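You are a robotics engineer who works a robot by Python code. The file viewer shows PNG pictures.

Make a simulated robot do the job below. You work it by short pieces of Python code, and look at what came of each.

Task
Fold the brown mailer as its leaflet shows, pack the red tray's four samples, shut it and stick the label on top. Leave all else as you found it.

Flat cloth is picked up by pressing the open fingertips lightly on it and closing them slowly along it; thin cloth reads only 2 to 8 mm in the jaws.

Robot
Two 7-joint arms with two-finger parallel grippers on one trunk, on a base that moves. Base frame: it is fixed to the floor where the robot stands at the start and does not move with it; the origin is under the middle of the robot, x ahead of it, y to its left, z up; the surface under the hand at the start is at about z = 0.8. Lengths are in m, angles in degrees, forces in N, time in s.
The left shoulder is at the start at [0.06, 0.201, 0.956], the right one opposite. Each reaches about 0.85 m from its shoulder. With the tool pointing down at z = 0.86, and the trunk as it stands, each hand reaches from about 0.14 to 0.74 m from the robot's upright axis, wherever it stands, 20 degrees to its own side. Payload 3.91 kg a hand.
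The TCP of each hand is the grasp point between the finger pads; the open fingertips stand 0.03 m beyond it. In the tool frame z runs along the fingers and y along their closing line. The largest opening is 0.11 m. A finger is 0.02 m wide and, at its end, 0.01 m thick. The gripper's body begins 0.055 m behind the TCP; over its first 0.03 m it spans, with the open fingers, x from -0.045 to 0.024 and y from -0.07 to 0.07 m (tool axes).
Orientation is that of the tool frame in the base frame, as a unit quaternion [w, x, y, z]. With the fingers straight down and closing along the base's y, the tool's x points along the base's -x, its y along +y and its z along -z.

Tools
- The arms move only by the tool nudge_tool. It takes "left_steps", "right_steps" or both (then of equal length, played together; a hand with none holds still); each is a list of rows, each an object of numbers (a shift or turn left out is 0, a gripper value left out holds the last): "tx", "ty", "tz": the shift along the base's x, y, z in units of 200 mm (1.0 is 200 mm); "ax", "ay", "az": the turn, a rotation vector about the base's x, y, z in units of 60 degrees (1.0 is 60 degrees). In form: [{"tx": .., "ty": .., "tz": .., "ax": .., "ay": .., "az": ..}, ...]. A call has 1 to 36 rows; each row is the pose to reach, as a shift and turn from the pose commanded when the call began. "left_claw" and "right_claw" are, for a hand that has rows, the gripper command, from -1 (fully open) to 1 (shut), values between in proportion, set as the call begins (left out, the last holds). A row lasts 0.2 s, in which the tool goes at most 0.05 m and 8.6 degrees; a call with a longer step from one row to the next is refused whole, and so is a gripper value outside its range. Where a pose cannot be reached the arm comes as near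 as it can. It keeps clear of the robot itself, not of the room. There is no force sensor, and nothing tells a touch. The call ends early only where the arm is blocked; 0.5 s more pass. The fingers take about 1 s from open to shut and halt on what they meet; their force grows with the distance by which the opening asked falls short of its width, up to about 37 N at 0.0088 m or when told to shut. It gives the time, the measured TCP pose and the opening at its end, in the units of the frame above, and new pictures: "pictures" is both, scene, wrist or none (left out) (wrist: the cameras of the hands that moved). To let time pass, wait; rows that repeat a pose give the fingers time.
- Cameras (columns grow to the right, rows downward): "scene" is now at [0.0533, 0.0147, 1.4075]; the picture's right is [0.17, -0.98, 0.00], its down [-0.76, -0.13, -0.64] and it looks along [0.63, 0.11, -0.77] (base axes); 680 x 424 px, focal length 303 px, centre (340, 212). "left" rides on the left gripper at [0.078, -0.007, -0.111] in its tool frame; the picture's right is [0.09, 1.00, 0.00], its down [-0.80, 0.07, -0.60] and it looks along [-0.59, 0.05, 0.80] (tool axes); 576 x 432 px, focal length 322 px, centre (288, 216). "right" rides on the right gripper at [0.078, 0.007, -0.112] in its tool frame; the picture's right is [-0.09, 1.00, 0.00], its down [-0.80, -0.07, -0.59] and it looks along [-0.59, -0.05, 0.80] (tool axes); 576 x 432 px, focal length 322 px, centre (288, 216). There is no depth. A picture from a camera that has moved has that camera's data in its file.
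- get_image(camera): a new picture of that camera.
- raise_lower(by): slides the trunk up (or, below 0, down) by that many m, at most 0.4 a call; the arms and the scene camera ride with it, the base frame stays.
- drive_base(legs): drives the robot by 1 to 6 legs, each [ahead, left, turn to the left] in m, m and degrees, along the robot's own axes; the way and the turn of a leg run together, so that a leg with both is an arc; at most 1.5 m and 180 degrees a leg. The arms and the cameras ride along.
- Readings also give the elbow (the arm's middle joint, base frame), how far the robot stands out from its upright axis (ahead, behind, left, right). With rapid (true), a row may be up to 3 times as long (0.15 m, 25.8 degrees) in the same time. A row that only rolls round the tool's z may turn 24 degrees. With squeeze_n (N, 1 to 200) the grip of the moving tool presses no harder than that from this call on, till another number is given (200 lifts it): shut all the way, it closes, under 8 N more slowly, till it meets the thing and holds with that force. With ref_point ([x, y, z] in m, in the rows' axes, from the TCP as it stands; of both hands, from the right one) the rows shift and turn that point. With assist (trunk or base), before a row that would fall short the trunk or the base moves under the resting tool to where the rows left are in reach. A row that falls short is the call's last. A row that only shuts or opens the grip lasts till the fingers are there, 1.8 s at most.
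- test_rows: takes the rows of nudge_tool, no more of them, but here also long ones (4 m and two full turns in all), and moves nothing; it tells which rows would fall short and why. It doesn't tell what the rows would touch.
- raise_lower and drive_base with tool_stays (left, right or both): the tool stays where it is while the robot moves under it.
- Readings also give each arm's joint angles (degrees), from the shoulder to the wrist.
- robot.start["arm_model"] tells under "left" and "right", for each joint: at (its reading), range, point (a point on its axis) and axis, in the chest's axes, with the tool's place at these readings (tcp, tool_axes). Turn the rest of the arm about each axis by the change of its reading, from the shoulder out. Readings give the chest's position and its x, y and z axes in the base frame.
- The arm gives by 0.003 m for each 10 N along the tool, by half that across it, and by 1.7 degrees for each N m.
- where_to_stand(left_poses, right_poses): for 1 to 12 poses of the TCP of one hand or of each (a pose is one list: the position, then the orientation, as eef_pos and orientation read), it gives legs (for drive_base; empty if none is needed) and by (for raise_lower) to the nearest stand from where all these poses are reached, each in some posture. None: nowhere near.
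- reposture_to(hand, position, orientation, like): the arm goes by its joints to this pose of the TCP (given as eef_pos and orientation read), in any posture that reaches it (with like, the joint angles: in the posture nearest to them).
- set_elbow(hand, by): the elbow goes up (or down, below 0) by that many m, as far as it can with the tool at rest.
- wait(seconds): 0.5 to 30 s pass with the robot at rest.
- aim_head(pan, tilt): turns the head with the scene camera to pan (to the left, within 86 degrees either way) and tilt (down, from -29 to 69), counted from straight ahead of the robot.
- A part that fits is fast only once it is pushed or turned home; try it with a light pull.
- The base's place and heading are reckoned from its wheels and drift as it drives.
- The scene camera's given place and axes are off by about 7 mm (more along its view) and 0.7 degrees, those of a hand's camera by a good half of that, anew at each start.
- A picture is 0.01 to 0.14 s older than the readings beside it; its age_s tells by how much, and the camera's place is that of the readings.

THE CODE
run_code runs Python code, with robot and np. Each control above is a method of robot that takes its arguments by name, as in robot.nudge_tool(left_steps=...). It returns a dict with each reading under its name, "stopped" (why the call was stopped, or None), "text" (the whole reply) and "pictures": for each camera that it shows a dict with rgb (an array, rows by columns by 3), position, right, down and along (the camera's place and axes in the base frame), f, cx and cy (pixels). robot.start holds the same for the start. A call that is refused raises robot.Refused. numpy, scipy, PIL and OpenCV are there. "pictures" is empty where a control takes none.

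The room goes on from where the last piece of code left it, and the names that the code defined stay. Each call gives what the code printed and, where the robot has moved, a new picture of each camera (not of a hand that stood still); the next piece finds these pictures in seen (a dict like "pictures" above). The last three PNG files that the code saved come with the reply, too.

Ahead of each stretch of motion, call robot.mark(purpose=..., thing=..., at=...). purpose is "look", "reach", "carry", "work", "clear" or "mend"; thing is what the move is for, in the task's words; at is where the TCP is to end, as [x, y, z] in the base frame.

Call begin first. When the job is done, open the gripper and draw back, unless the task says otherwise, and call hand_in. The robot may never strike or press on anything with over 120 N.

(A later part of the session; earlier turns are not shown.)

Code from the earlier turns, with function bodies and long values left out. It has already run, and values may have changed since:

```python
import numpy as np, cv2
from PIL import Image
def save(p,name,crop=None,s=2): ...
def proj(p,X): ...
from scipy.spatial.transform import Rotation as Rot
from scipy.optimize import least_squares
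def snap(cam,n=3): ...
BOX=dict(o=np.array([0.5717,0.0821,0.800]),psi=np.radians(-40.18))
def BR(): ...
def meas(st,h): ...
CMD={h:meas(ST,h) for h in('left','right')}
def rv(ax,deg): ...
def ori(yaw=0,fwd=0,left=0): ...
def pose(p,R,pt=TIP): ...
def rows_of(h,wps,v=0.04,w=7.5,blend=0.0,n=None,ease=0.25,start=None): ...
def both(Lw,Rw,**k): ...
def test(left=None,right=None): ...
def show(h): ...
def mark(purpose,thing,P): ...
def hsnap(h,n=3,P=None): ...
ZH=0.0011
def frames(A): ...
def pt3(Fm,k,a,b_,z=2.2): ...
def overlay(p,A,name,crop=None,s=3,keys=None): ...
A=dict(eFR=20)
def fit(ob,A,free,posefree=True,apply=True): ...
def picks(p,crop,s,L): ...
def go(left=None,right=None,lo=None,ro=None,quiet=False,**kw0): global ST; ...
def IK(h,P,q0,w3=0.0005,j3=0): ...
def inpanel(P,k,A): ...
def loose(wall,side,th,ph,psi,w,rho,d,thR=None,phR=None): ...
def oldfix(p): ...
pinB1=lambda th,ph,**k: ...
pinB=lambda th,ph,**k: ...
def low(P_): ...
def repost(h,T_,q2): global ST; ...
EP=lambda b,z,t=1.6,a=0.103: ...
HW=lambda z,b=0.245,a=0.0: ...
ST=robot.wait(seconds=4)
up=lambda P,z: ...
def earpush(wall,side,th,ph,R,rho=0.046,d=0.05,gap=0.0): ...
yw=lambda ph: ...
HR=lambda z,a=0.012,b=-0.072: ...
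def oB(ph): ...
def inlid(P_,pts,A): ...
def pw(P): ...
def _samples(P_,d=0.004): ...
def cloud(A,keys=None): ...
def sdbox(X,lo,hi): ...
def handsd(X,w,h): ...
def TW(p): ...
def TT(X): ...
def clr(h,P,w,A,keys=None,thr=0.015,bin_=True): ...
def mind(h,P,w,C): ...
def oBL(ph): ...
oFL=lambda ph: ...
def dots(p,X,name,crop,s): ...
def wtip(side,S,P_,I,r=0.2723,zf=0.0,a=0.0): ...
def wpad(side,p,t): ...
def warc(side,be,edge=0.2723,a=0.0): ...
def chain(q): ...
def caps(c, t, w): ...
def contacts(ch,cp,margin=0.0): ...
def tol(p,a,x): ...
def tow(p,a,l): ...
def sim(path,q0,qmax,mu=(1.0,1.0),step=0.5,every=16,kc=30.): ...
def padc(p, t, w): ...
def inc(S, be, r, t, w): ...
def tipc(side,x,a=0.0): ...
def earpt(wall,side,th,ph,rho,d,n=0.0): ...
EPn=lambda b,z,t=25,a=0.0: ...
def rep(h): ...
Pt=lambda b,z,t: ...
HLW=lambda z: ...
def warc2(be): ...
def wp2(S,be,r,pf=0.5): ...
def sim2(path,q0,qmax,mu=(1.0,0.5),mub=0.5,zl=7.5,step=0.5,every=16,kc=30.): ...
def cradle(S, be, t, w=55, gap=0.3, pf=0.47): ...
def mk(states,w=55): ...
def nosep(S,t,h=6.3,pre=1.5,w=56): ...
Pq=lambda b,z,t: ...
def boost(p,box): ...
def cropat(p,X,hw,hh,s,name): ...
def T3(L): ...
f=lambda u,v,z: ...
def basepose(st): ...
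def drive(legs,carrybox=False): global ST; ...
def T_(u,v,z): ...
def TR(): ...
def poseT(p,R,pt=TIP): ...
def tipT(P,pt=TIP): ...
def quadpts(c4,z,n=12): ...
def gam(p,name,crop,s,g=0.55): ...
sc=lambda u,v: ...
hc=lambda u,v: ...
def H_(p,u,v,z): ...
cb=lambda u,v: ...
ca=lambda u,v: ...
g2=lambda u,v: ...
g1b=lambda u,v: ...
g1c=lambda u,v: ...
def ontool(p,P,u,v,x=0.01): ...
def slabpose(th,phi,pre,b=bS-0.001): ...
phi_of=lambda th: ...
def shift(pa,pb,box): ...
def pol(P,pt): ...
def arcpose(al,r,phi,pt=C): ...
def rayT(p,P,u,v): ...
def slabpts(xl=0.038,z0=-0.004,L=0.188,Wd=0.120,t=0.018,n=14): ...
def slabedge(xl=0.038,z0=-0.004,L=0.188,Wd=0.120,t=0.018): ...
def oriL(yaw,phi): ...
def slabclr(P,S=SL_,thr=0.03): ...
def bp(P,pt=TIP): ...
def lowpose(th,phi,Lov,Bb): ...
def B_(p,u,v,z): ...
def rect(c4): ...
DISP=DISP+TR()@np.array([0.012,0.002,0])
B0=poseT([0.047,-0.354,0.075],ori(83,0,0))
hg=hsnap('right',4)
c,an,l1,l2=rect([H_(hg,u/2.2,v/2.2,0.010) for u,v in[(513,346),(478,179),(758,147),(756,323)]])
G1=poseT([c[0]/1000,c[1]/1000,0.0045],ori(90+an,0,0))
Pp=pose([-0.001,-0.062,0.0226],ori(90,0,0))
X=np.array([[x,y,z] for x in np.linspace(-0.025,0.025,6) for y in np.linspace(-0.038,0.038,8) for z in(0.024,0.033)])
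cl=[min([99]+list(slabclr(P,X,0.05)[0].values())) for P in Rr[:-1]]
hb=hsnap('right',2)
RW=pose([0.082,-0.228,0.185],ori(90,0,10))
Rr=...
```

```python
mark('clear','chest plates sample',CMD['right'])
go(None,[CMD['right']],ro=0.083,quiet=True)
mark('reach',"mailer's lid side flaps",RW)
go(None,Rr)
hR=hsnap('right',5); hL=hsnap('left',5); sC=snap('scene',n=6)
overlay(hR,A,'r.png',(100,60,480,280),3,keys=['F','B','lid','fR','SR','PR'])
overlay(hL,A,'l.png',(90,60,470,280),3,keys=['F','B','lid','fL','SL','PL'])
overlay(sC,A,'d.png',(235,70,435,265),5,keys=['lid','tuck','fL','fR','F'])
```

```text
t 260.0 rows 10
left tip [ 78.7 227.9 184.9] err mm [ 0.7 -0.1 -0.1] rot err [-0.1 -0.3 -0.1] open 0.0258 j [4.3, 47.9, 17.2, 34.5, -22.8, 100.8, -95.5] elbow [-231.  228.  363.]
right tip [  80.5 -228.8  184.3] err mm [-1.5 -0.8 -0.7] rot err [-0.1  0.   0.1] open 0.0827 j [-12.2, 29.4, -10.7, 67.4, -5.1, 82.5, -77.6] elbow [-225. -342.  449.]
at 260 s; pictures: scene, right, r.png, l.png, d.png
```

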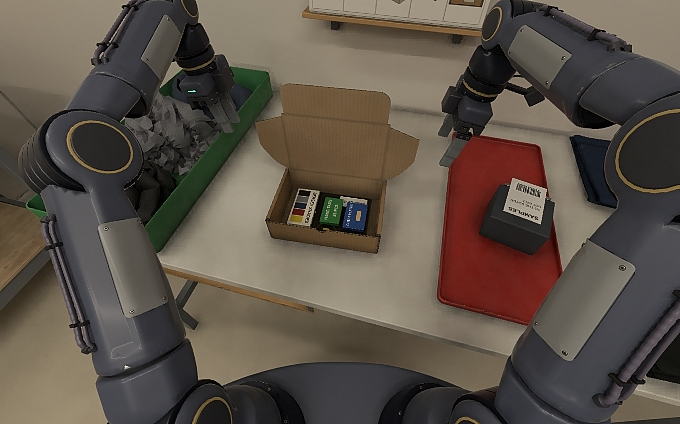

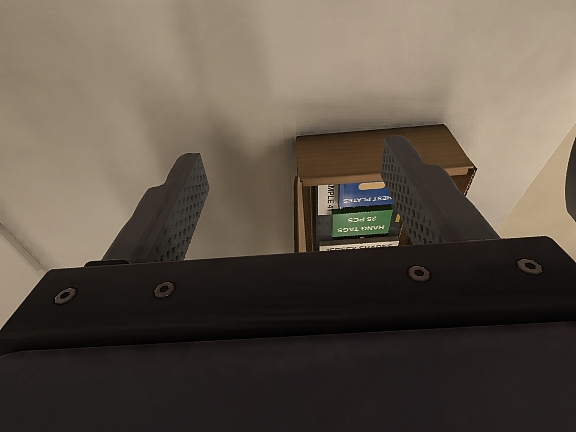

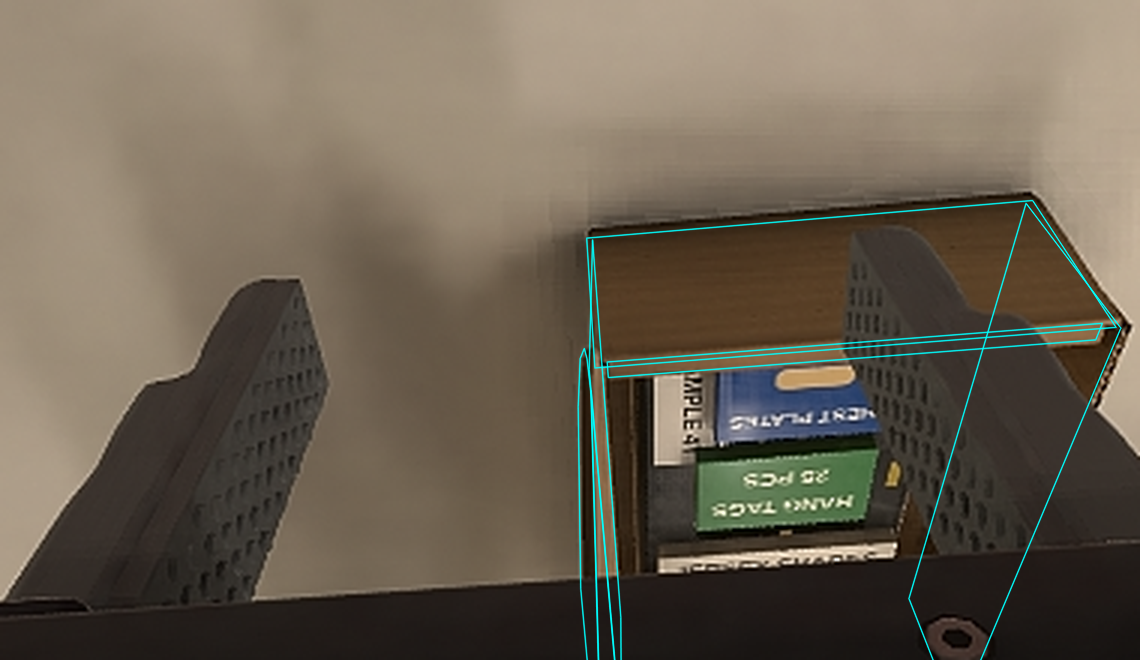

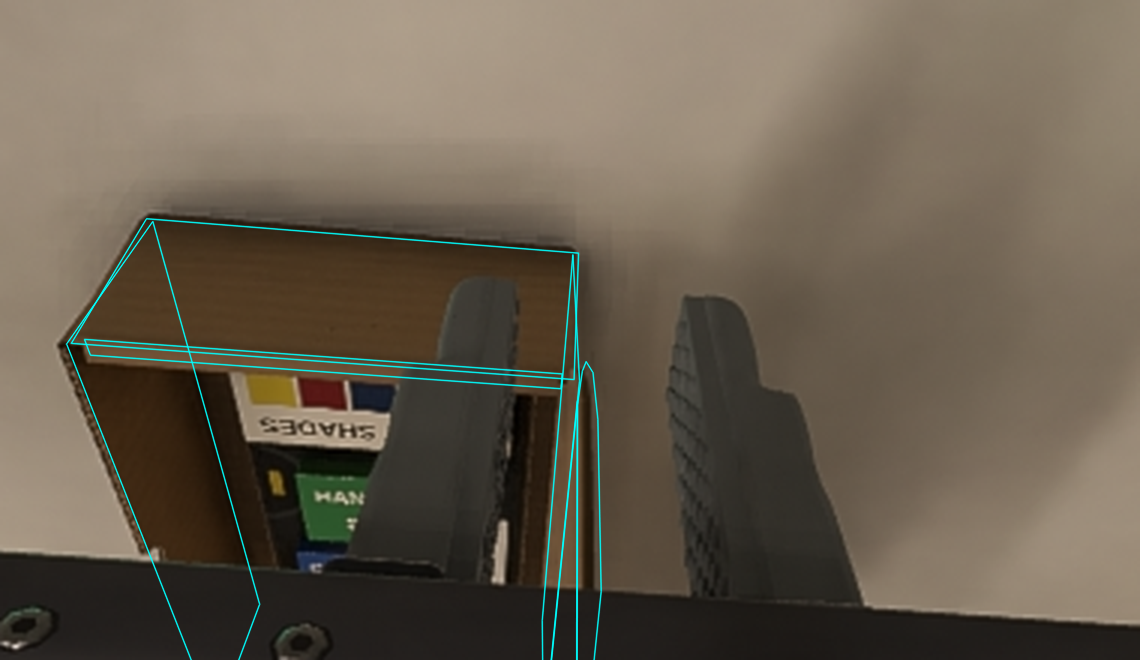

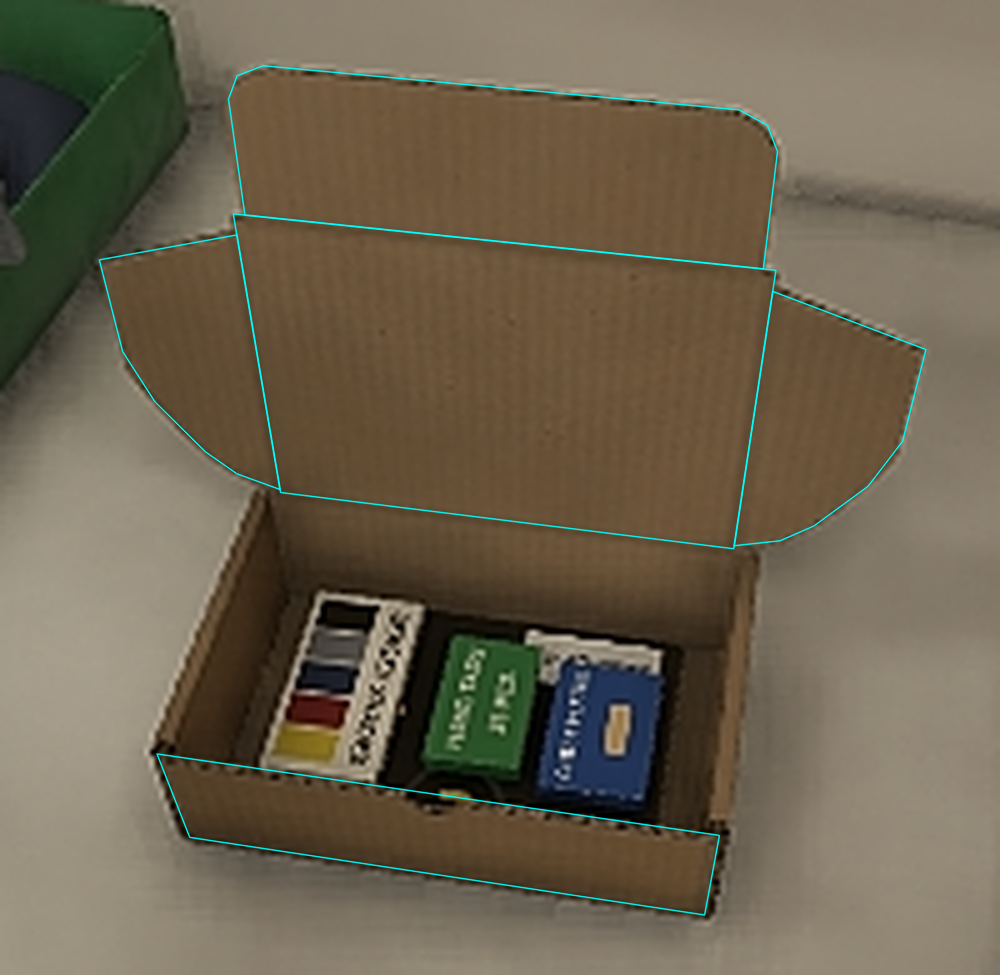

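```python
ob=picks(hR,(100,60),3,[('SR',(80,-123,0),(590,229)),('SR',(-80,-123,0),(1033,192)),('PR',(76,-195.5,0),(607,361)),('PR',(76,-202,0),(609,377)),('PR',(-76,-195.5,0),(1103,325)),('F',(-151,-121,0),(1128,324)),('fR',(200,-167,1.1),(586,350))])
ob+=picks(hL,(90,60),3,[('SL',(80,123,0),(575,247)),('SL',(-80,123,0),(150,213)),('PL',(76,195.5,0),(563,378)),('PL',(76,202,0),(562,396)),('PL',(-76,195.5,0),(85,343)),('F',(-151,121,0),(60,344)),('fL',(200,167,1.1),(585,367))])
ob+=picks(sC,(235,70),5,[('tuck',(373,90),(263,65)),('tuck',(373,-90),(740,109)),('fR',(277,-177),(925,348)),('fL',(277,177),(99,260))])
A0=dict(A);fit(ob,A,['B','lid','F'],apply=True)
Fm=frames(A); print('hinge',pt3(Fm,'lid',151,0,1.1)*1000,'flap tips',pt3(Fm,'fL',252,156,1.1)*1000,pt3(Fm,'fR',252,-156,1.1)*1000, 'ZH',ZH)
```

```text
shift a,b mm, turn [ 0.22 -0.7  -0.06] {'B': np.float64(90.2), 'lid': np.float64(-2.6), 'F': np.float64(86.6)} res [-1.5  0.5  0.3  0.3 -0.1  1.1 -0.4  0.9  0.7  0.2  0.2  0.4  0.5  1.7  1.4  0.8 -1.4  0.5 -0.2  0.6 -0.3 -0.5 -0.6  0.6  0.1  0.1  0.3  2.4  0.5 -0.2  0.2
 -0.1  0.5  0.7  0.1  0.2]
hinge [78.7426  0.     73.0995] flap tips [ 82.923 156.    174.013] [  82.923 -156.     174.013] ZH 0.0011
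at 260 s; pictures: none, as the robot has not moved
```

```python
def flappose(side,A_,s_=0.101,d_=0.044,tilt=10,out=0.0,nrm=0.0):
    """hand pinching lid flap; s_ along lid from hinge, d_ out from fold line; out = drawn back along the fingers"""
    sg=1 if side=='L' else -1; M=frames(A_)['f'+side]; t=np.radians(tilt)
    z=np.array([-np.cos(t),-sg*np.sin(t),0]); x=np.array([-np.sin(t),sg*np.cos(t),0]); y=np.cross(z,x)
    Rs=np.c_[x,y,z]; p=np.array([0.151+s_,sg*(0.112+d_),0.0011+nrm])-out*z
    return pose(M[:3,:3]@p+M[:3,3],M[:3,:3]@Rs)
def St(lid,f,tuck=0): 
    A_=dict(A);A_.update(lid=lid,fL=f,fR=f,tuck=tuck);return A_
l0=A['lid']
GL,GR=flappose('L',St(l0,0)),flappose('R',St(l0,0))
print(bp(GL),bp(GR),np.degrees(Rot.from_matrix(GL[1]@CMD['left'][1].T).magnitude()),np.degrees(Rot.from_matrix(GR[1]@CMD['right'][1].T).magnitude()))
FS=[(l0,3),(l0,9),(l0,17),(l0+0.5,25),(l0+1,33),(l0+2,41),(1,49),(2.5,57),(4,65),(6,73),(8,80),(10,86),(12,91),(14,94)]
LS_=[(17,94),(21,94),(25,94),(29,94),(33,93.5),(37,92.5),(40,91.5)]
FL=[flappose('L',St(*k)) for k in FS+LS_];FR=[flappose('R',St(*k)) for k in FS+LS_]
test([GL]+FL,[GR]+FR)
qL=np.array(ST['left_joint angles']);qR=np.array(ST['right_joint angles'])
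keys=['lid','tuck','F','PL','PR','SL','SR']
for k,PL_,PR_ in zip(FS+LS_,FL,FR):
    qL=IK('left',PL_,qL,j3=qL[2])[0];qR=IK('right',PR_,qR,j3=qR[2])[0]
    print(np.round(k,0),bp(PL_).round(),qL.round(),qR.round(),clr('left',PL_,0.002,St(*k),keys,thr=0.02),clr('right',PR_,0.002,St(*k),keys,thr=0.012))
```

```text
[ 82.9 156.  174. ] [  82.9 -156.   174. ] 2.373002810355854 2.373002810355854
every row is in reach
[-3.  3.] [ 81. 156. 174.] [ -2.  49.  17.  40. -22.  98. -84.] [-18.  36. -11.  63.  -4.  83. -67.] [] []
[-3.  9.] [ 76. 156. 174.] [ -1.  47.  17.  44. -22.  96. -77.] [-19.  35. -11.  66.  -4.  81. -61.] [] []
[-3. 17.] [ 70. 154. 174.] [ -1.  44.  17.  48. -22.  92. -69.] [-20.  33. -11.  69.  -5.  79. -52.] ['body-tuck 20'] []
[-2. 25.] [ 64. 152. 175.] [ -0.  41.  17.  54. -22.  89. -60.] [-21.  31. -11.  72.  -7.  76. -42.] ['body-tuck 20'] []
[-2. 33.] [ 57. 149. 175.] [ -0.  38.  17.  59. -22.  85. -51.] [-23.  29. -11.  75.  -8.  74. -33.] ['body-tuck 19'] []
[-1. 41.] [ 50. 145. 174.] [ -0.  35.  17.  64. -23.  81. -41.] [-25.  28. -11.  78. -11.  71. -22.] ['body-tuck 19'] []
[ 1 49] [ 43. 141. 173.] [ -1.  32.  17.  69. -23.  76. -32.] [-27.  26. -11.  82. -13.  68. -12.] ['body-tuck 18'] []
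[ 2. 57.] [ 37. 136. 172.] [ -1.  30.  17.  74. -24.  72. -22.] [-29.  25. -11.  85. -16.  65.  -0.] ['body-tuck 18'] []
[ 4 65] [ 32. 131. 171.] [ -2.  27.  17.  78. -26.  69. -12.] [-31.  24. -11.  87. -19.  63.  11.] ['body-tuck 17'] []
[ 6 73] [ 26. 125. 169.] [ -2.  25.  17.  83. -28.  65.  -2.] [-33.  23. -11.  90. -23.  61.  23.] ['body-tuck 16'] []
[ 8 80] [ 21. 120. 167.] [ -3.  24.  17.  87. -30.  61.   8.] [-35.  23. -11.  92. -26.  60.  34.] ['body-tuck 15'] []
[10 86] [ 18. 115. 165.] [ -4.  22.  17.  90. -32.  58.  17.] [-37.  23. -11.  94. -29.  58.  44.] ['body-tuck 15'] []
[12 91] [ 14. 111. 162.] [ -5.  21.  17.  93. -35.  55.  25.] [-39.  23. -11.  96. -32.  57.  53.] ['body-tuck 13'] []
[14 94] [ 11. 109. 160.] [ -5.  20.  17.  96. -37.  52.  30.] [-40.  22. -11.  98. -35.  55.  59.] ['body-tuck 10'] ['body-tuck 9']
[17 94] [  7. 109. 157.] [ -4.  18.  17. 100. -39.  48.  33.] [-41.  21. -11. 102. -40.  52.  64.] ['body-tuck 10'] ['body-tuck 9']
[21 94] [  1. 109. 151.] [ -4.  15.  17. 106. -43.  41.  37.] [-43.  20. -11. 106. -46.  49.  71.] ['body-tuck 10'] ['body-tuck 9']
[25 94] [ -4. 109. 146.] [ -3.  14.  17. 111. -49.  35.  43.] [-45.  19. -11. 111. -54.  47.  80.] ['body-tuck 10'] ['body-tuck 9']
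[29 94] [ -9. 109. 140.] [ -2.  12.  17. 116. -58.  30.  52.] [-46.  19. -11. 115. -62.  45.  89.] ['body-tuck 10'] ['body-tuck 9']
[33. 94.] [-13. 109. 134.] [ -1.  11.  17. 121. -71.  25.  64.] [-47.  19. -11. 119. -72.  44.  99.] ['body-tuck 10'] ['body-tuck 10']
[37. 92.] [-17. 110. 127.] [  0.  11.  17. 125. -91.  22.  82.] [-49.  20. -11. 123. -81.  44. 109.] ['body-tuck 11'] ['body-tuck 11']
[40. 92.] [-20. 111. 122.] [   1.   11.   17.  128. -108.   21.   98.] [-49.  21. -11. 126. -88.  45. 116.] ['body-tuck 13'] []
at 260 s; pictures: scene
```

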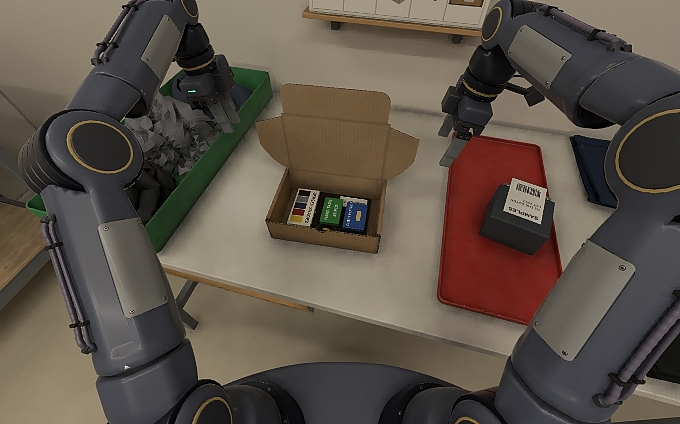

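```python
Lr,Rr=both([GL],[GR],v=0.025)
mark('reach',"mailer's lid side flaps",GR)
go(Lr,Rr,lo=0.0258,ro=0.026,quiet=True)
hR=hsnap('right',2); hL=hsnap('left',2)
im=np.hstack([hL['rgb'][90:270,180:400],hR['rgb'][90:270,180:400]]);Image.fromarray(im).resize((1320,540),Image.LANCZOS).save('lr.png')
show('left');show('right')
go([GL],[GR],lo=0.0,ro=0.0)
```

```text
left tip [ 84.2 156.9 173.7] err mm [ 1.3  0.9 -0.3] rot err [-0.2  0.  -0. ] open 0.0258 j [-2.1, 49.7, 17.0, 37.9, -22.4, 99.5, -87.2] elbow [-217.  203.  366.]
right tip [  81.9 -156.2  173.9] err mm [-1.  -0.2 -0.1] rot err [0.1 0.1 0.3] open 0.0259 j [-16.9, 36.0, -8.8, 63.0, -4.1, 83.3, -70.3] elbow [-200. -309.  436.]
t 262.3 rows 1
left tip [ 82.5 156.  174.7] err mm [-0.4 -0.   0.7] rot err [-0.2  0.  -0.1] open 0.0022 j [-2.1, 49.5, 17.0, 38.2, -22.4, 99.5, -87.2] elbow [-218.  204.  369.]
right tip [  82.3 -155.9  174.1] err mm [-0.6  0.1  0.1] rot err [0.3 0.1 0.1] open 0.0021 j [-16.9, 36.1, -8.8, 62.8, -4.1, 83.5, -70.2] elbow [-198. -307.  434.]
at 262 s; pictures: scene, right, left, lr.png
```

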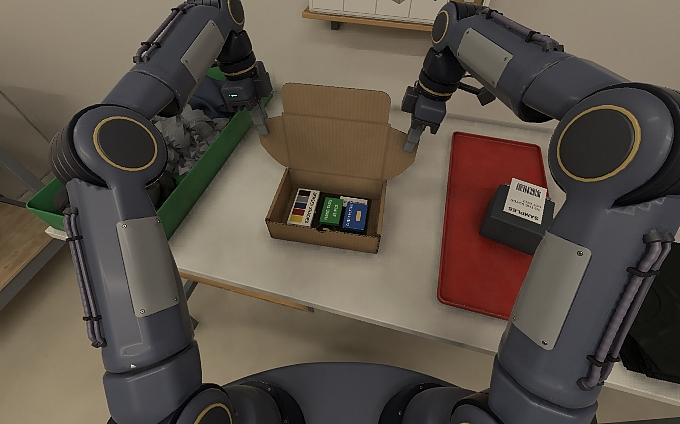

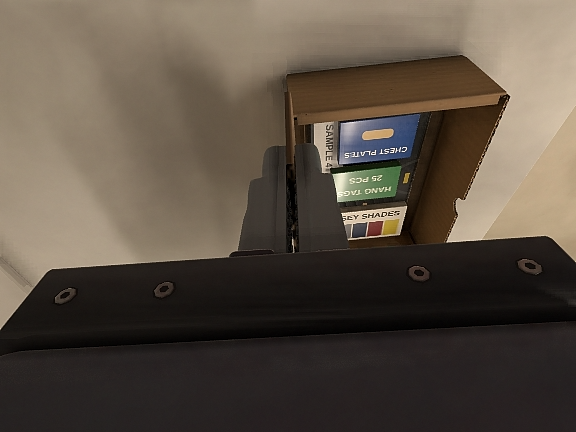

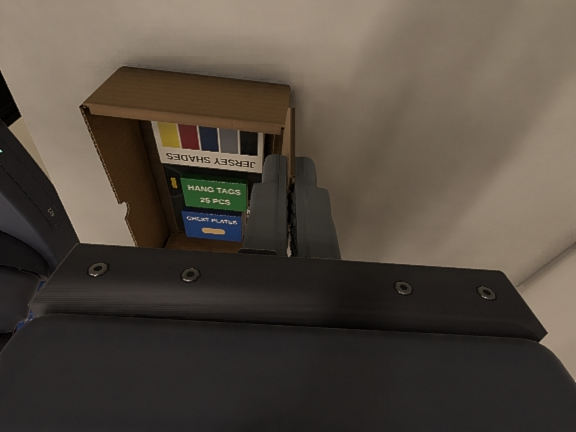

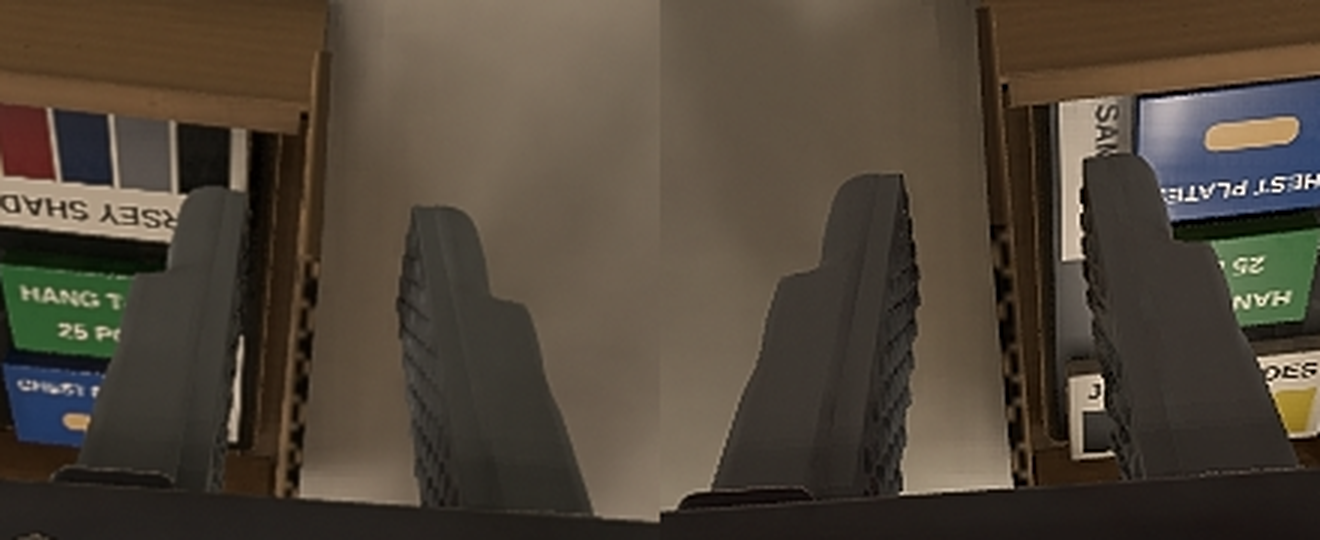

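```python
nF=len(FS)
mark('work',"mailer's lid side flaps: fold in",FR[nF-1])
go(FL[:nF],FR[:nF])
A.update(lid=14,fL=94,fR=94,tuck=0)
hR=hsnap('right',3); hL=hsnap('left',3); sC=snap('scene',n=4)
overlay(hR,A,'r.png',(100,0,480,280),3,keys=['lid','fR','PR','IR','F'])
overlay(hL,A,'l.png',(90,0,470,280),3,keys=['lid','fL','PL','IL','F'])
overlay(sC,A,'d.png',(235,70,435,265),5,keys=['lid','tuck','fL','fR','F'])
```

```text
t 265.5 rows 14
left tip [ 11.  110.4 161.1] err mm [-0.4  1.5  0.8] rot err [-0.1  0.3 -0. ] open 0.0022 j [-20.1, 18.9, -2.2, 95.8, -28.2, 50.0, 23.9] elbow [-371.  189.  469.]
right tip [   9.7 -109.2  160.2] err mm [-1.7 -0.3 -0. ] rot err [-0.1  0.1  0.2] open 0.0021 j [-59.6, 25.7, -36.7, 98.2, -21.9, 51.2, 48.7] elbow [-325. -276.  485.]
at 265 s; pictures: scene, right, left, r.png, l.png, d.png
```

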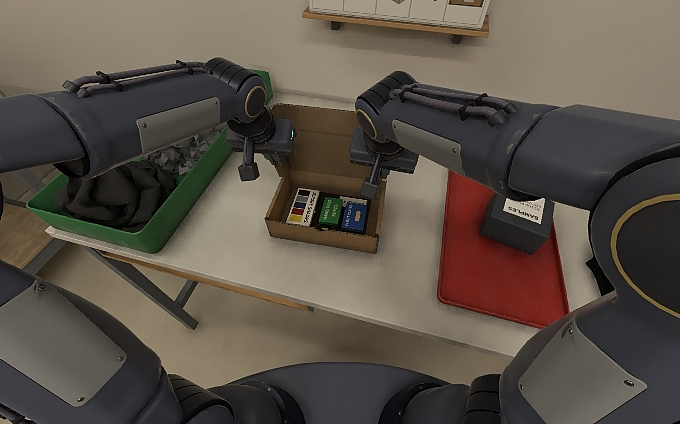

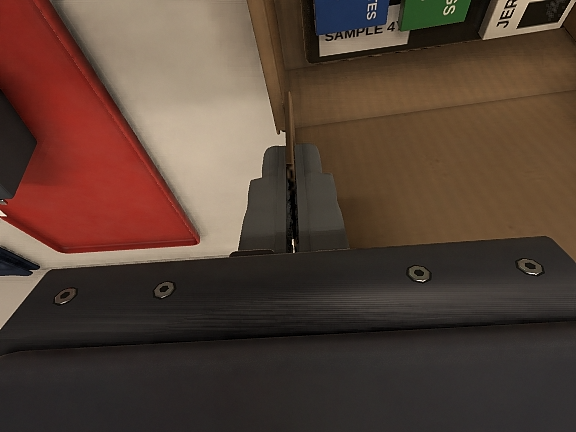

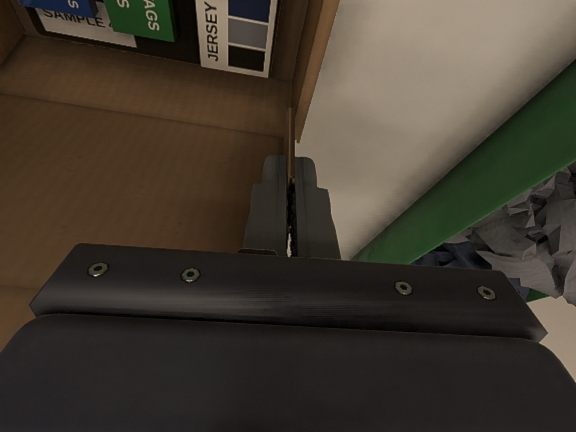

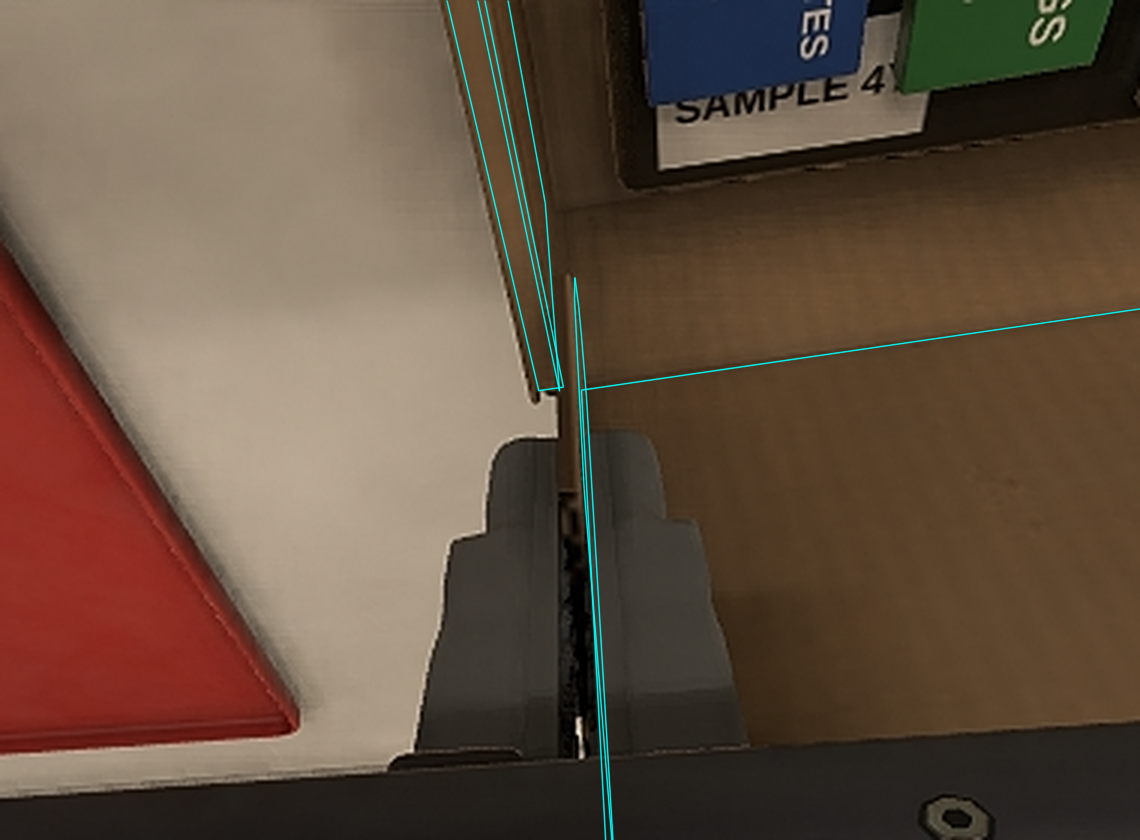

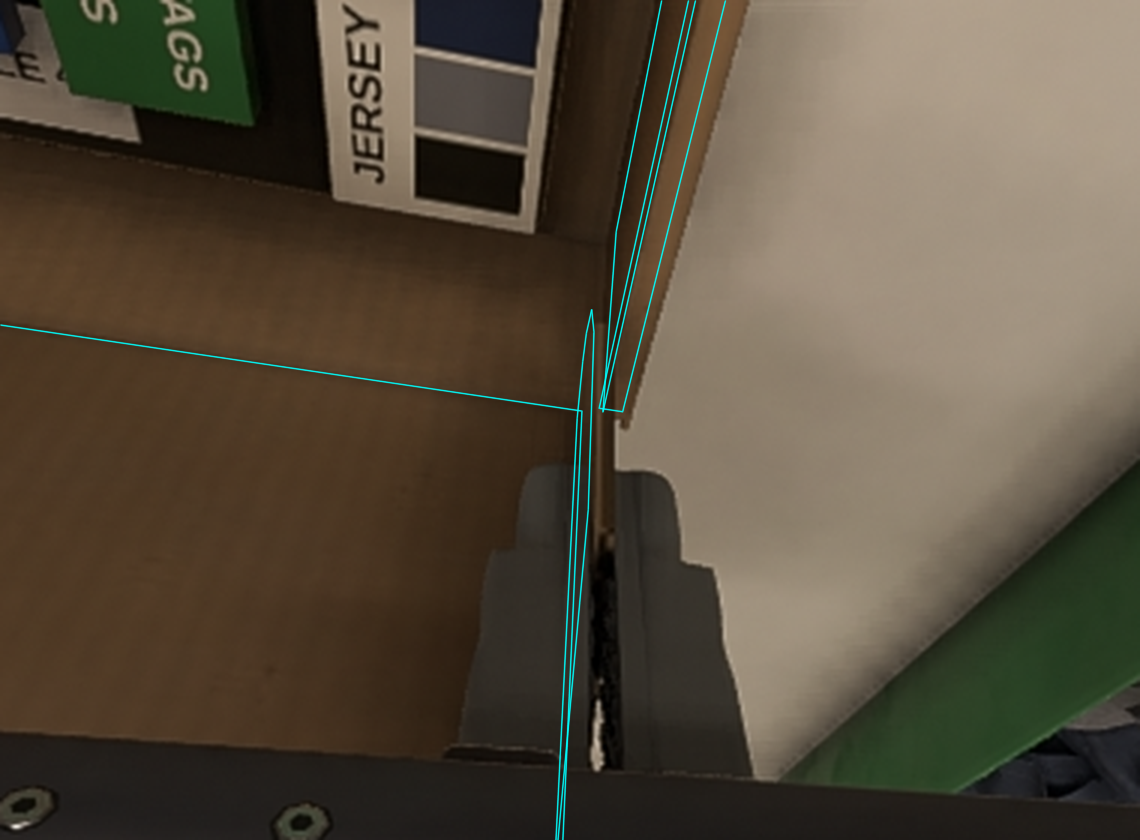

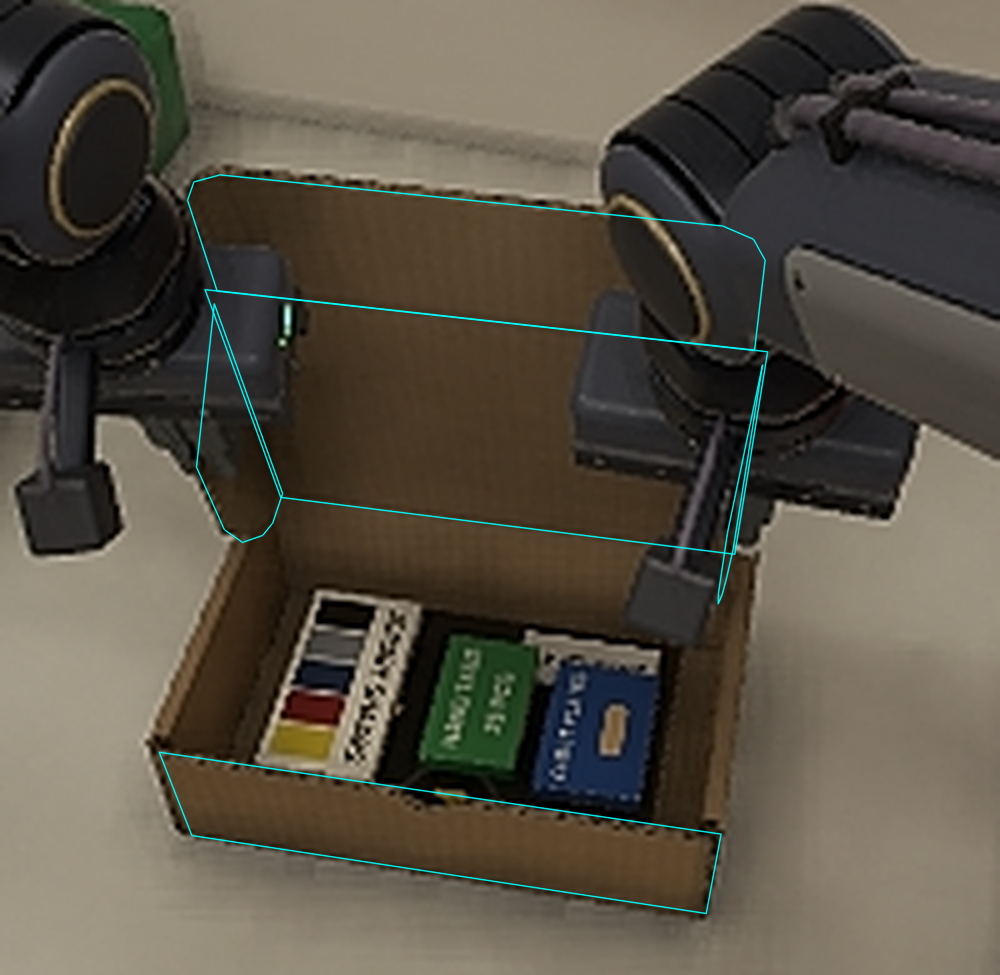

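```python
LS_=[(17,94.5),(21,94.5),(25,94.5),(29,94),(33,93.5),(37,92.5),(40,91.5),(42,91)]
FL2=[up(flappose('L',St(*k)),0.0005) for k in LS_];FR2=[up(flappose('R',St(*k)),0.0005) for k in LS_]
mark('work',"mailer's lid: lead the flaps into the box",FR2[-1])
go(FL2,FR2)
A.update(lid=42,fL=91,fR=91,tuck=0)
hR=hsnap('right',3); hL=hsnap('left',3); sC=snap('scene',n=4)
gam(hR,'r.png',(150,0,430,260),3.5,0.7)
gam(hL,'l.png',(150,0,430,260),3.5,0.7)
overlay(sC,A,'d.png',(225,100,435,275),5,keys=['lid','tuck','fL','fR','F'])
```

```text
t 268.4 rows 8
left tip [-21.4 111.6 121. ] err mm [0.3 0.3 2.2] rot err [-0.2 -0.6  0. ] open 0.0022 j [-27.8, 10.7, -15.4, 130.3, -129.2, 16.8, 120.3] elbow [-424.  191.  481.]
right tip [ -23.4 -109.6  119.9] err mm [-1.7  1.6  1. ] rot err [-0.3 -0.2  0.1] open 0.0021 j [-88.3, 34.9, -57.9, 127.8, -81.2, 22.6, 118.5] elbow [-400. -215.  486.]
at 268 s; pictures: scene, right, left, r.png, l.png, d.png
```

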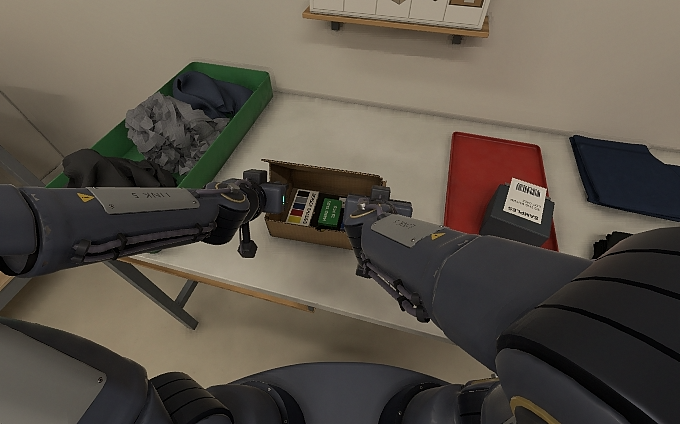

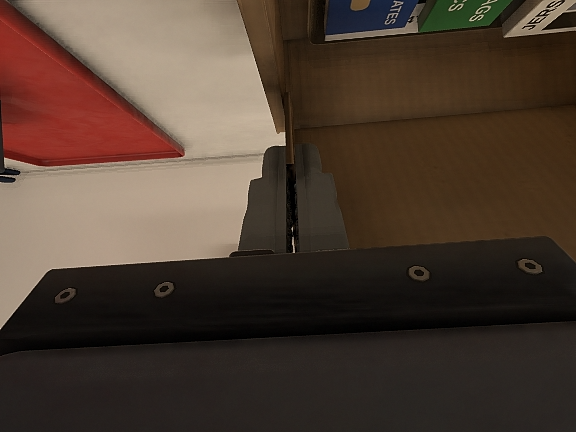

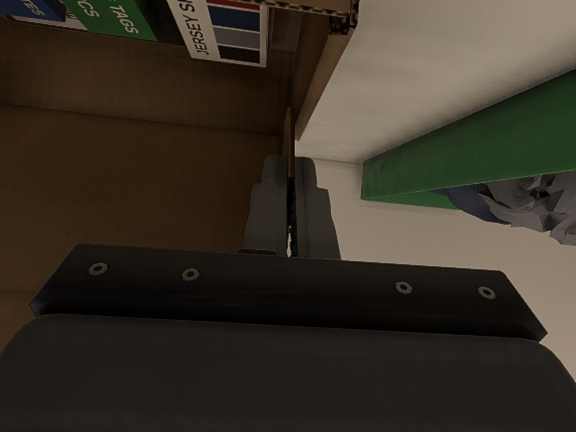

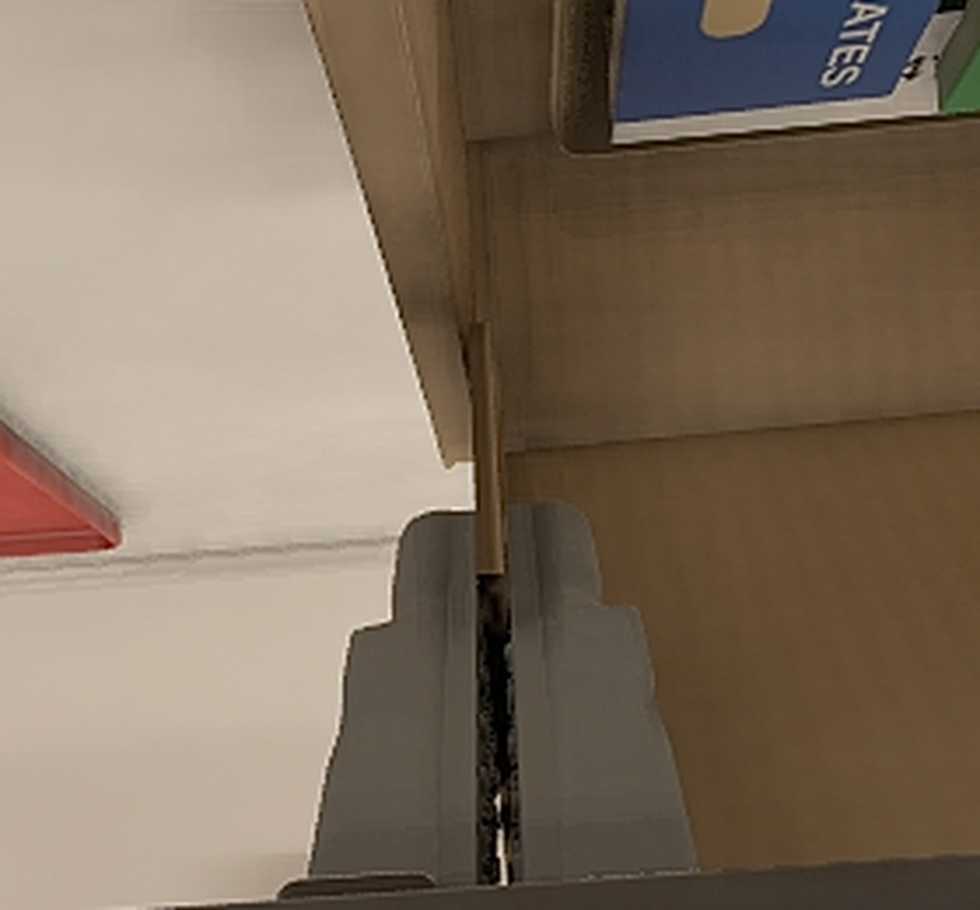

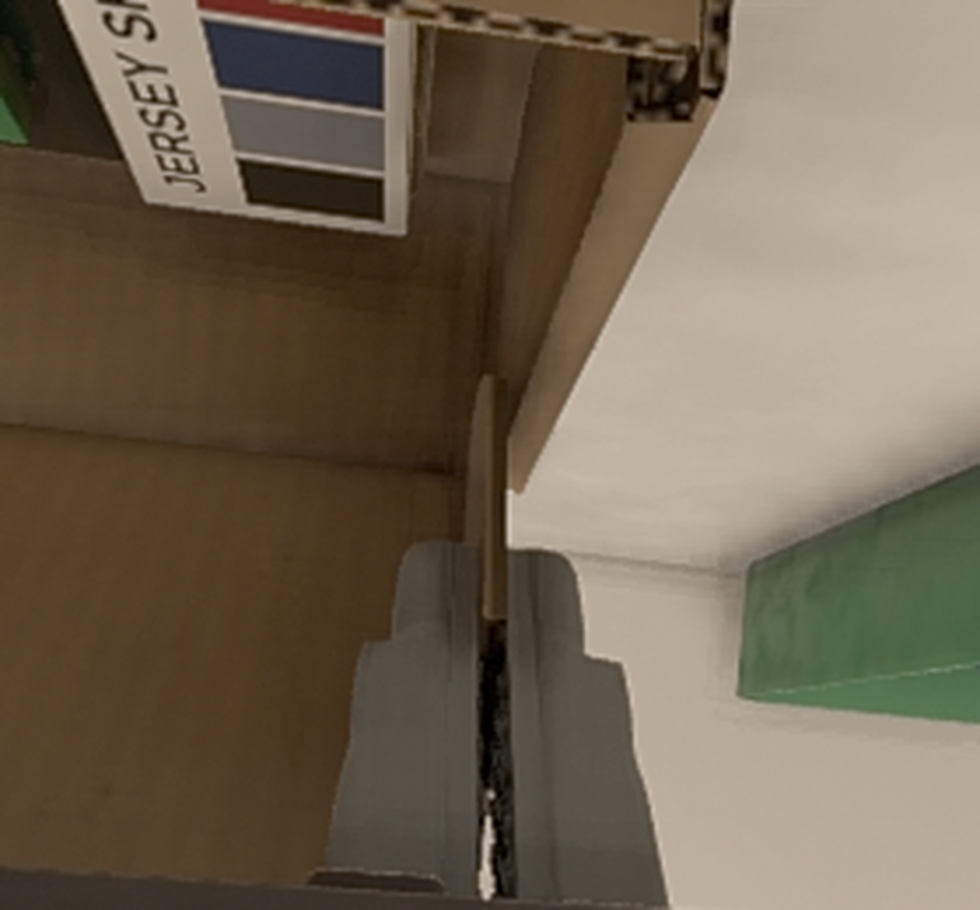

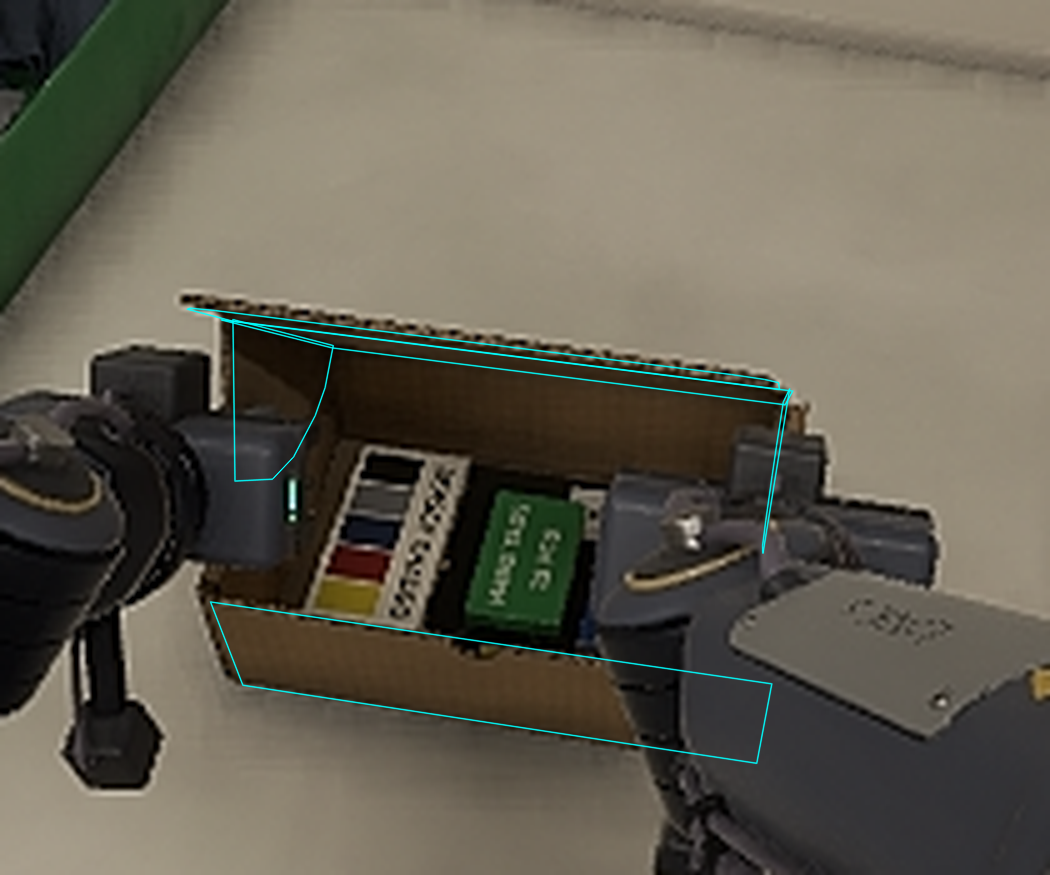

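```python
ob=picks(hL,(150,0),3.5,[('PL',(-76,202,0),(628,120)),('PL',(-76,195.5,0),(692,121)),('SL',(80,195.5,0),(520,492)),('fL',(277,177,1.1),(494,618))])
ob+=picks(hR,(150,0),3.5,[('SR',(80,-195.5,0),(447,467)),('fR',(277,-177,1.1),(489,573))])
ob+=picks(sC,(225,100),5,[('F',(-151,121,0),(200,595)),('F',(-79,123,0),(234,680)),('tuck',(373,90,1.1),(205,299)),('tuck',(373,-90,1.1),(730,372))])
A1=dict(A);fit(ob,A1,['lid','fL','fR'],apply=True)
A['lid']=A1['lid']
def outof(P,d): return (P[0]-P[1][:,2]*d,P[1])
def shiftB(P,v): return (P[0]+BR()@np.array(v,float),P[1])
QL=np.array([0,-0.0048,0.0250])
def lidpress(lid,gap=0.0,s_=0.075,b_=0.035,R=None):
    M=frames(St(lid,90))['lid'];p=M[:3,:3]@np.array([0.151+s_,b_,-0.0058-gap])+M[:3,3]
    return pose(p,ori(-90,0,0) if R is None else R,QL)
P0=outof(CMD['left'],0.036)
P1=shiftB(outof(CMD['left'],0.040),[0,0.075,0])
P2=pose([-0.025,0.195,0.195],ori(0,18,0)@np.eye(3)); P2=pose([-0.025,0.195,0.195],ori(-42,18,0))
P3=pose([0.030,0.10,0.185],ori(-84,2,0))
P5=lidpress(A['lid'],0.001);P4=up(P5,0.02)
Lr=rows_of('left',[P0],v=0.02,ease=0.1)+rows_of('left',[P1,P2,P3,P4,P5],v=0.04,w=7.5,blend=0.02,start=P0)
test(Lr,None)
q=np.array(ST['left_joint angles'])
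for P in Lr:
    q=IK('left',P,q,j3=q[2])[0];print(bp(P).round(),q.round(),clr('left',P,0.014,A,thr=0.015))
```

```text
shift a,b mm, turn [ 6.63  1.75 -1.23] {'lid': np.float64(41.3), 'fL': np.float64(93.0), 'fR': np.float64(89.4)} res [ 1.  -1.7 -0.1  0.5  0.2 -1.9  0.2 -3.1 -1.2 -1.8  0.   0.1  1.5 -1.5  0.4 -1.8  2.  -3.4 -1.1 -4. ]
every row is in reach
[-45. 108. 130.] [ -29.    7.  -15.  131. -117.   17.  109.] ['fing-fL 4']
[-59. 108. 141.] [ -31.    3.  -15.  133. -107.   18.   99.] ['fing-fL 13']
[-60. 126. 142.] [ -27.    2.  -15.  133. -108.   15.   96.] ['fing-fL 13']
[-61. 148. 142.] [ -22.    1.  -15.  132. -107.   11.   92.] []
[-61. 175. 144.] [ -17.   -0.  -15.  130. -102.    7.   83.] []
[-58. 184. 148.] [-15.  -1. -15. 127. -43.   8.  18.] []
[-54. 184. 154.] [-16.   0. -15. 122. -23.  15.  -6.] []
[-49. 186. 160.] [-17.   2. -15. 116. -17.  23. -17.] []
[-44. 187. 167.] [-17.   4. -15. 111. -15.  32. -24.] []
[-39. 189. 174.] [-18.   6. -15. 105. -14.  40. -30.] []
[-34. 191. 181.] [-19.   9. -15.  99. -14.  47. -35.] []
[-30. 193. 188.] [-19.  12. -15.  93. -15.  55. -40.] []
[-24. 192. 193.] [-20.  16. -15.  88. -15.  62. -44.] []
[-16. 179. 193.] [-21.  19. -15.  84. -14.  65. -51.] []
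[ -7. 163. 192.] [-22.  22. -15.  80. -13.  69. -57.] []
[  2. 148. 190.] [-23.  26. -15.  76. -12.  72. -62.] []
[ 11. 132. 188.] [-24.  29. -15.  72. -11.  76. -68.] []
[ 20. 117. 187.] [-25.  33. -15.  67. -11.  80. -73.] []
[ 28. 102. 184.] [-26.  37. -15.  63. -10.  83. -78.] []
[ 33.  78. 173.] [-28.  40. -15.  62. -10.  84. -80.] []
[ 37.  55. 160.] [-30.  43. -15.  61.  -9.  83. -80.] ['fing-lid 13']
[ 39.  39. 146.] [-31.  45. -15.  61.  -8.  82. -80.] ['fing-lid 6']
[ 40.  35. 130.] [-31.  45. -15.  63.  -8.  79. -80.] ['fing-lid -3', 'body-tuck 11']
at 268 s; pictures: scene
```

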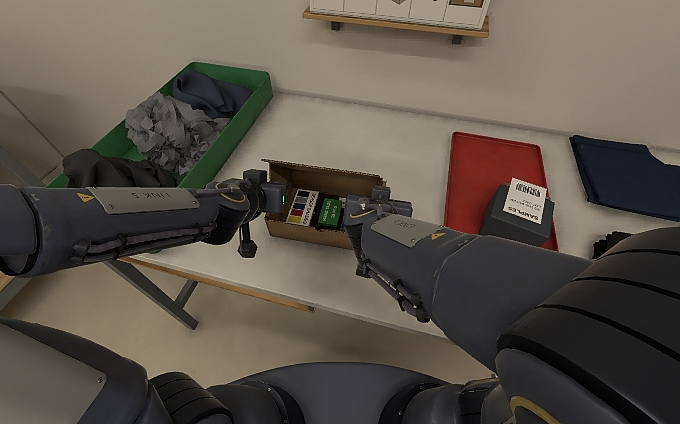

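```python
# undo the last shift
BOX['psi']=BOX['psi']+np.radians(1.23); BOX['o']=BOX['o']-BR()@np.array([6.63,1.75,0])/1000
def fit6(ob,A_,free,sig=(4,4,1,2,1),camsig=0.3):
    o0,psi0=BOX['o'].copy(),BOX['psi'];R0_=BR()
    cams=[];[cams.append(p) for p,_,_,_ in ob if not any(p is c for c in cams)]
    def f(x):
        A2=dict(A_);A2.update(zip(free,x[5:5+len(free)]));Fm=frames(A2);cx=x[5+len(free):].reshape(-1,2)
        o=o0+R0_@np.array([x[0],x[1],x[3]])/1000;Rm=Rot.from_rotvec([0,0,psi0+np.radians(x[2])]).as_matrix()@rv('b',x[4])
        out=[proj(p,o+Rm@pt3(Fm,k,*q)).ravel()-np.array(uv)+cx[[p is c for c in cams].index(True)]*5.5 for p,k,q,uv in ob]
        return np.r_[np.concatenate(out)/0.7,x[:5]/np.array(sig),(x[5:5+len(free)]-[A_.get(k,0) for k in free])/4,cx.ravel()/camsig]
    s=least_squares(f,np.r_[np.zeros(5),[A_.get(k,0) for k in free],np.zeros(2*len(cams))]);x=s.x
    print('a,b,yaw,z,pitch',x[:5].round(2),dict(zip(free,x[5:5+len(free)].round(1).tolist())),'cam deg',x[5+len(free):].round(2),'res',(s.fun[:2*len(ob)]*0.7).round(1))
    return x
def applyfit(x,free):
    BOX['o']=BOX['o']+BR()@np.array([x[0],x[1],0])/1000;BOX['psi']+=np.radians(x[2]);A.update(zip(free,[float(v) for v in x[5:5+len(free)]]))
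A['lid']=42
x=fit6(ob,A,['lid','fL','fR','B','tuck'])
```

```text
a,b,yaw,z,pitch [ 0.44  1.24 -0.8   3.26  0.37] {'lid': 39.8, 'fL': 92.5, 'fR': 90.1, 'B': 92.5, 'tuck': 0.5} cam deg [-0.15  0.24  0.2  -0.12  0.02  0.03] res [-0.  -1.1  0.   1.1  0.1  0.7  0.1 -0.9 -0.3 -0.6  0.1  0.7  0.8  0.1 -0.3 -0.   0.5  0.3 -1.  -0.4]
at 268 s; pictures: none, as the robot has not moved
```

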